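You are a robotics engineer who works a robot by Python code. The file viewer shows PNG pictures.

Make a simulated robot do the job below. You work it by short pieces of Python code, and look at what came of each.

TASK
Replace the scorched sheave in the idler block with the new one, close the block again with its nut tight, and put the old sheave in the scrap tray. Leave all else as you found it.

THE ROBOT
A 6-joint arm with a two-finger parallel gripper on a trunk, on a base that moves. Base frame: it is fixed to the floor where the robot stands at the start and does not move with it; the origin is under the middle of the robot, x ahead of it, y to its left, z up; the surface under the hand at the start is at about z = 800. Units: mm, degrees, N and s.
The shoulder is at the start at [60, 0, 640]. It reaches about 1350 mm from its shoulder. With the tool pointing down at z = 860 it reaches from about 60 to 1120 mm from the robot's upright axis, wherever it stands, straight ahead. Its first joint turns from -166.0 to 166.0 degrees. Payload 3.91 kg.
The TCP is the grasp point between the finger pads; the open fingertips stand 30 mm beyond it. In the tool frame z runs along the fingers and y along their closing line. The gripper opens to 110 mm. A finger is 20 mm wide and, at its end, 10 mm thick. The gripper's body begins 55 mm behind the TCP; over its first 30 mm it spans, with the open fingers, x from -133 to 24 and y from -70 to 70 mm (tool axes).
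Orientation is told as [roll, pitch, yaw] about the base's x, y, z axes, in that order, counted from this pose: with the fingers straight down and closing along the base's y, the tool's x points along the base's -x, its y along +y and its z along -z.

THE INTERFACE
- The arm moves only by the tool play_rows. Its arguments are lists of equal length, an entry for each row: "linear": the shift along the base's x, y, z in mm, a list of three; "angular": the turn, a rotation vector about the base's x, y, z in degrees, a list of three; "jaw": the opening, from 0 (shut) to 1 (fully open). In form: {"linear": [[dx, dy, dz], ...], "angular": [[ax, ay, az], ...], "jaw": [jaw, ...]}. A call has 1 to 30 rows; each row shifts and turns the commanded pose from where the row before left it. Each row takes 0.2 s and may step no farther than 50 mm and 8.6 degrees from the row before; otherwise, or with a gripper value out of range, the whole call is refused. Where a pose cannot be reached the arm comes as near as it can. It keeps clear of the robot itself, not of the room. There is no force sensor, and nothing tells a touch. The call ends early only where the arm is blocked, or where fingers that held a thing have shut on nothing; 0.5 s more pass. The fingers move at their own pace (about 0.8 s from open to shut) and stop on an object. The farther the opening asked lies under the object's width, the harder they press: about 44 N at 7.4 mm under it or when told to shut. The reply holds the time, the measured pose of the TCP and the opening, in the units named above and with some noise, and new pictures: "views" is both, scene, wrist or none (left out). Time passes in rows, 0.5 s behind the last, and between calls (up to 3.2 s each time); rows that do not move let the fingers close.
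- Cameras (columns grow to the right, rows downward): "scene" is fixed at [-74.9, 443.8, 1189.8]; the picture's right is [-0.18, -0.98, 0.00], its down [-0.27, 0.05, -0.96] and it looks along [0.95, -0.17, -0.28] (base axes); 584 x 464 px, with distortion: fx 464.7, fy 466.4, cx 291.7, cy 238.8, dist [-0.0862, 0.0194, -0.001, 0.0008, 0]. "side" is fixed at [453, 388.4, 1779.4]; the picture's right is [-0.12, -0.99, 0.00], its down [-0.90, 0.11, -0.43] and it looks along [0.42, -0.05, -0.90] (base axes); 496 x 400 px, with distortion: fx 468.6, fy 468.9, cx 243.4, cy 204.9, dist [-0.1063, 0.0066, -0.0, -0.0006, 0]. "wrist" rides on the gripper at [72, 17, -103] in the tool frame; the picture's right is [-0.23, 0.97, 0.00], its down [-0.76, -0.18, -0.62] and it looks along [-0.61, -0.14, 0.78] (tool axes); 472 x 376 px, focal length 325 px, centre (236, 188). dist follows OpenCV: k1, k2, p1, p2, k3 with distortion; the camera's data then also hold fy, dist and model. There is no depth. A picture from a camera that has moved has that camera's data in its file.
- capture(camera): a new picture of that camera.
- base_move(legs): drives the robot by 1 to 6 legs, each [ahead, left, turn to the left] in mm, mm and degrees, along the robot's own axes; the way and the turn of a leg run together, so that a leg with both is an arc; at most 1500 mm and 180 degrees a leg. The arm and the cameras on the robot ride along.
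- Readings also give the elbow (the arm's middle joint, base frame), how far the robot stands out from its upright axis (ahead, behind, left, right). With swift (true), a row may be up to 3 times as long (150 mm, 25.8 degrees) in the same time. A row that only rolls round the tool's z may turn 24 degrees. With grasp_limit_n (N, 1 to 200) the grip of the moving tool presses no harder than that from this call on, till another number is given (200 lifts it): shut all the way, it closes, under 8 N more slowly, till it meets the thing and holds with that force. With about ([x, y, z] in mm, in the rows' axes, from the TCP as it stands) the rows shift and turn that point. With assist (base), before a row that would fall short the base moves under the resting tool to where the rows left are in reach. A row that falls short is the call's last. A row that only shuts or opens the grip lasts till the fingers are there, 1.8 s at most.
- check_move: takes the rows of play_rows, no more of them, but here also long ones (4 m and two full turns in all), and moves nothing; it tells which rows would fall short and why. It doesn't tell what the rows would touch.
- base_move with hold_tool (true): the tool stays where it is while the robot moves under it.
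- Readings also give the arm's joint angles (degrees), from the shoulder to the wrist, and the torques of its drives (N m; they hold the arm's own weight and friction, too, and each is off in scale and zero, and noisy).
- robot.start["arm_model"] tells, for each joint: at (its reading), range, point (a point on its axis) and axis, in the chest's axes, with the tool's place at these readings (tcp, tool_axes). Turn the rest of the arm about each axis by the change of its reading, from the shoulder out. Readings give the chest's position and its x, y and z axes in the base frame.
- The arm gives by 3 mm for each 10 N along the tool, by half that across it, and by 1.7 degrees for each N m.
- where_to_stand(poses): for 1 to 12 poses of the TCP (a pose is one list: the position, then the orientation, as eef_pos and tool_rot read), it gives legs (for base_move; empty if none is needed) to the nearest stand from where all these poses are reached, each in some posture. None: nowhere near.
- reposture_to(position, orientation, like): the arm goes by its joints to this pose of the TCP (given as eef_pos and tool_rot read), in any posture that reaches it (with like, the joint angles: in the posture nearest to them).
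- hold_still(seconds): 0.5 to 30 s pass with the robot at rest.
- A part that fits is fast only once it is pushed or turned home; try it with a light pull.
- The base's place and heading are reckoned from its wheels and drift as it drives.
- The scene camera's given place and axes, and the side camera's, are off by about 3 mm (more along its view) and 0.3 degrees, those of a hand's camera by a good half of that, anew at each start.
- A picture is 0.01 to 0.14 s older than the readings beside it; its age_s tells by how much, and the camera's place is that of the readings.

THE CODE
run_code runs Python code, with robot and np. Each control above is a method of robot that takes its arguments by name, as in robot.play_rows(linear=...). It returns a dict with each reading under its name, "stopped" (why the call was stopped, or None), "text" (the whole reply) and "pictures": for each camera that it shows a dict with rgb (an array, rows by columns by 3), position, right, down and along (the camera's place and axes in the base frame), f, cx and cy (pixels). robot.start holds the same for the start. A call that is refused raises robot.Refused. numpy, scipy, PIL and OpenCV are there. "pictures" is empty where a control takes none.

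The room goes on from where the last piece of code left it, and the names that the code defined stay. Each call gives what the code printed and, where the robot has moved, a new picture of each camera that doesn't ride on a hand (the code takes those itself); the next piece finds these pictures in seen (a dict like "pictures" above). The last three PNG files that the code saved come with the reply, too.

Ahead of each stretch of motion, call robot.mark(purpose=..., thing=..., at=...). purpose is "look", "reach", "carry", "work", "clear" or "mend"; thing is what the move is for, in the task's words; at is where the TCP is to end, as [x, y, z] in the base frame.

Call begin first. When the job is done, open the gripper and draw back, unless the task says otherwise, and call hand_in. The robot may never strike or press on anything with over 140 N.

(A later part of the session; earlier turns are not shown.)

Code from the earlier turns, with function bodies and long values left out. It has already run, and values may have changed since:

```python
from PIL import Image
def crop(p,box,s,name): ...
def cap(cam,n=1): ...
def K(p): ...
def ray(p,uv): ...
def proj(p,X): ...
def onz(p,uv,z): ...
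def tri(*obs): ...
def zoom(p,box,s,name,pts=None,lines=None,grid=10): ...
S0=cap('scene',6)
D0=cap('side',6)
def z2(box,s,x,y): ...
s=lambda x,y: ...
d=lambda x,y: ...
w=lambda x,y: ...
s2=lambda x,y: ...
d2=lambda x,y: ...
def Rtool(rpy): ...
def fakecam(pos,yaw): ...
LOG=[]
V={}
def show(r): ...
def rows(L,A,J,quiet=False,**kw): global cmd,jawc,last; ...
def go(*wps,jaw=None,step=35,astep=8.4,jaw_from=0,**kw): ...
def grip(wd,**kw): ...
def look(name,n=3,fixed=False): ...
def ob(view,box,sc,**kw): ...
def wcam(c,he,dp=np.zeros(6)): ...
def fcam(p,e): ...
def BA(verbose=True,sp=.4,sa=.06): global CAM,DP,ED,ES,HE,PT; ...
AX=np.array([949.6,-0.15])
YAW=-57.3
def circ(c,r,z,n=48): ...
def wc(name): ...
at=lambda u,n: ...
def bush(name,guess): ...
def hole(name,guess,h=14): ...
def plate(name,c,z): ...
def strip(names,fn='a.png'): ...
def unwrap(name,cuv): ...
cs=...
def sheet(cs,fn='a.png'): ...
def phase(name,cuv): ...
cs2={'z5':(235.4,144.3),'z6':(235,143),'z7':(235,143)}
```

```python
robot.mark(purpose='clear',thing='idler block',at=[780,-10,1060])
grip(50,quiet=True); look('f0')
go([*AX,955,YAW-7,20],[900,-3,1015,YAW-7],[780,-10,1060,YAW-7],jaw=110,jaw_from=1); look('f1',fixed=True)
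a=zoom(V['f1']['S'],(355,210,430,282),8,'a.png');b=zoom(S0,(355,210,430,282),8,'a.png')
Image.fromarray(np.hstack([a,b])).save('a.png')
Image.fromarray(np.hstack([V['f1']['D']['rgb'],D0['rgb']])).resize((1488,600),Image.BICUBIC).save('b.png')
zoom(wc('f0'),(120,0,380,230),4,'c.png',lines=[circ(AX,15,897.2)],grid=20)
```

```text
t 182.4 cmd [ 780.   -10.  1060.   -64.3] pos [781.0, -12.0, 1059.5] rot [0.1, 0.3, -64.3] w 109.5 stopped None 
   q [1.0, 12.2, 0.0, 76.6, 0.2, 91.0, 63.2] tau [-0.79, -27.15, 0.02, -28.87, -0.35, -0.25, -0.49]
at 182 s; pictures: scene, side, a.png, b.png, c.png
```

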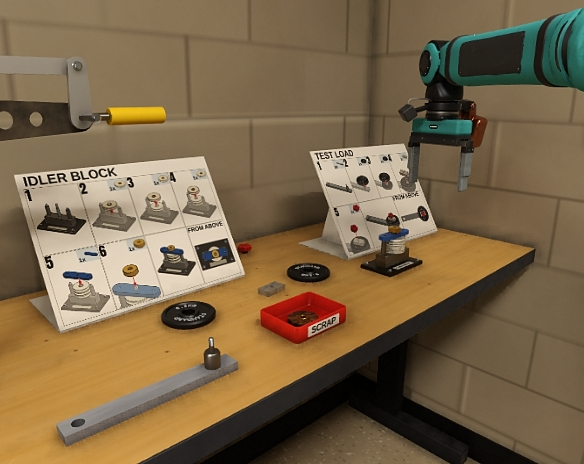

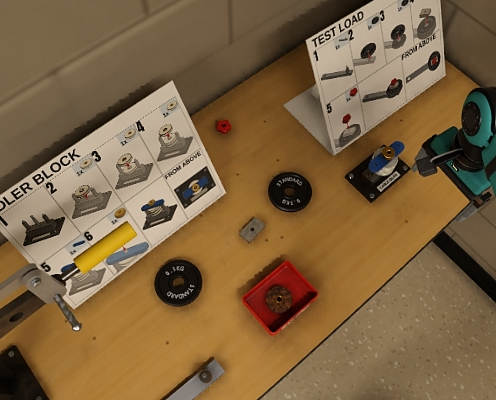

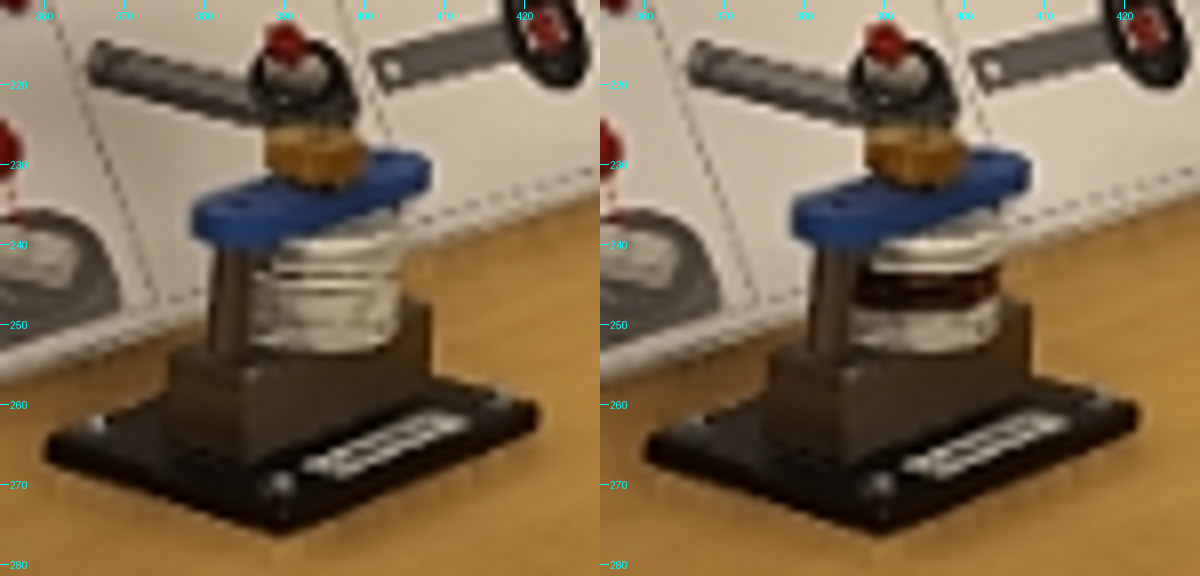

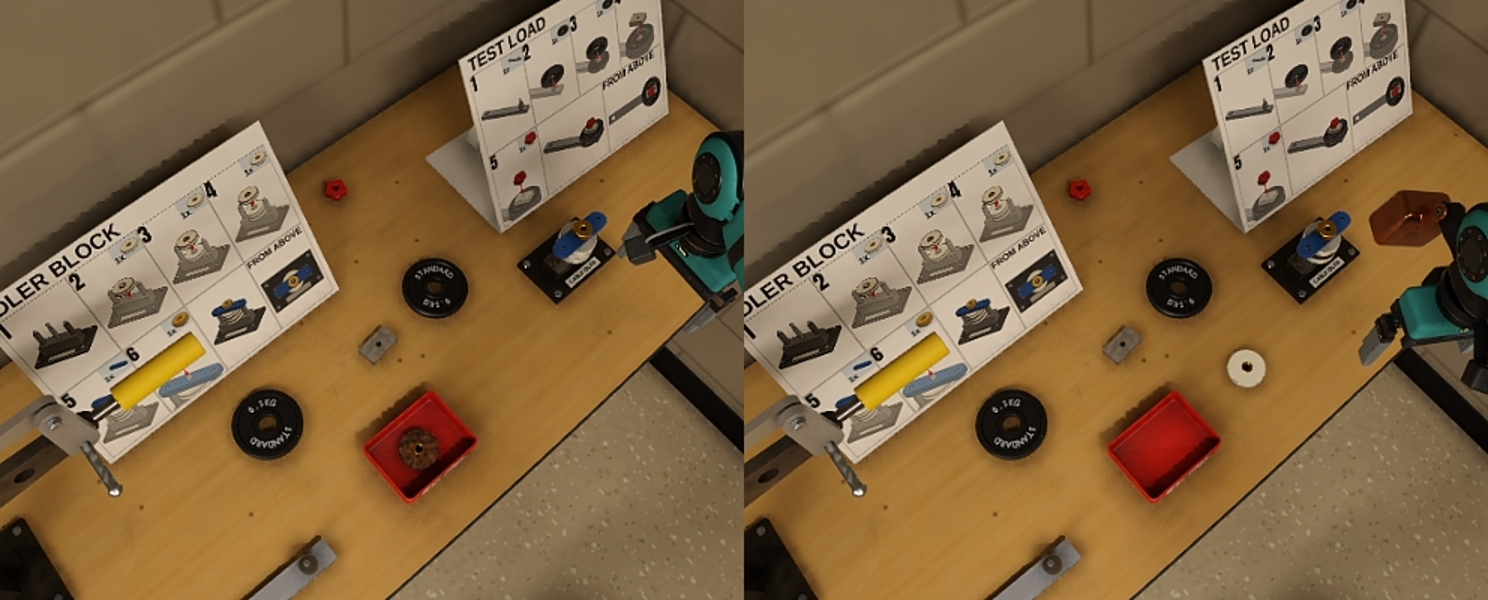

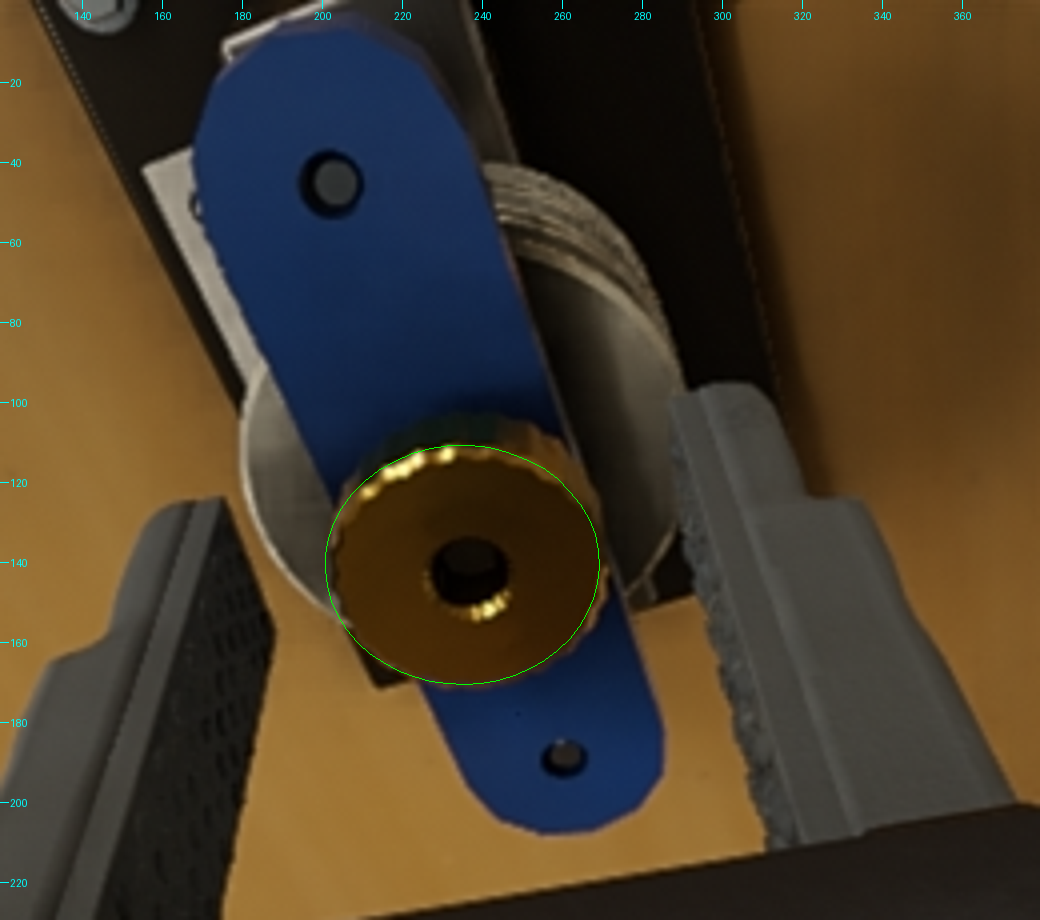

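Request:
hand_in()

```text
Handed in.
```

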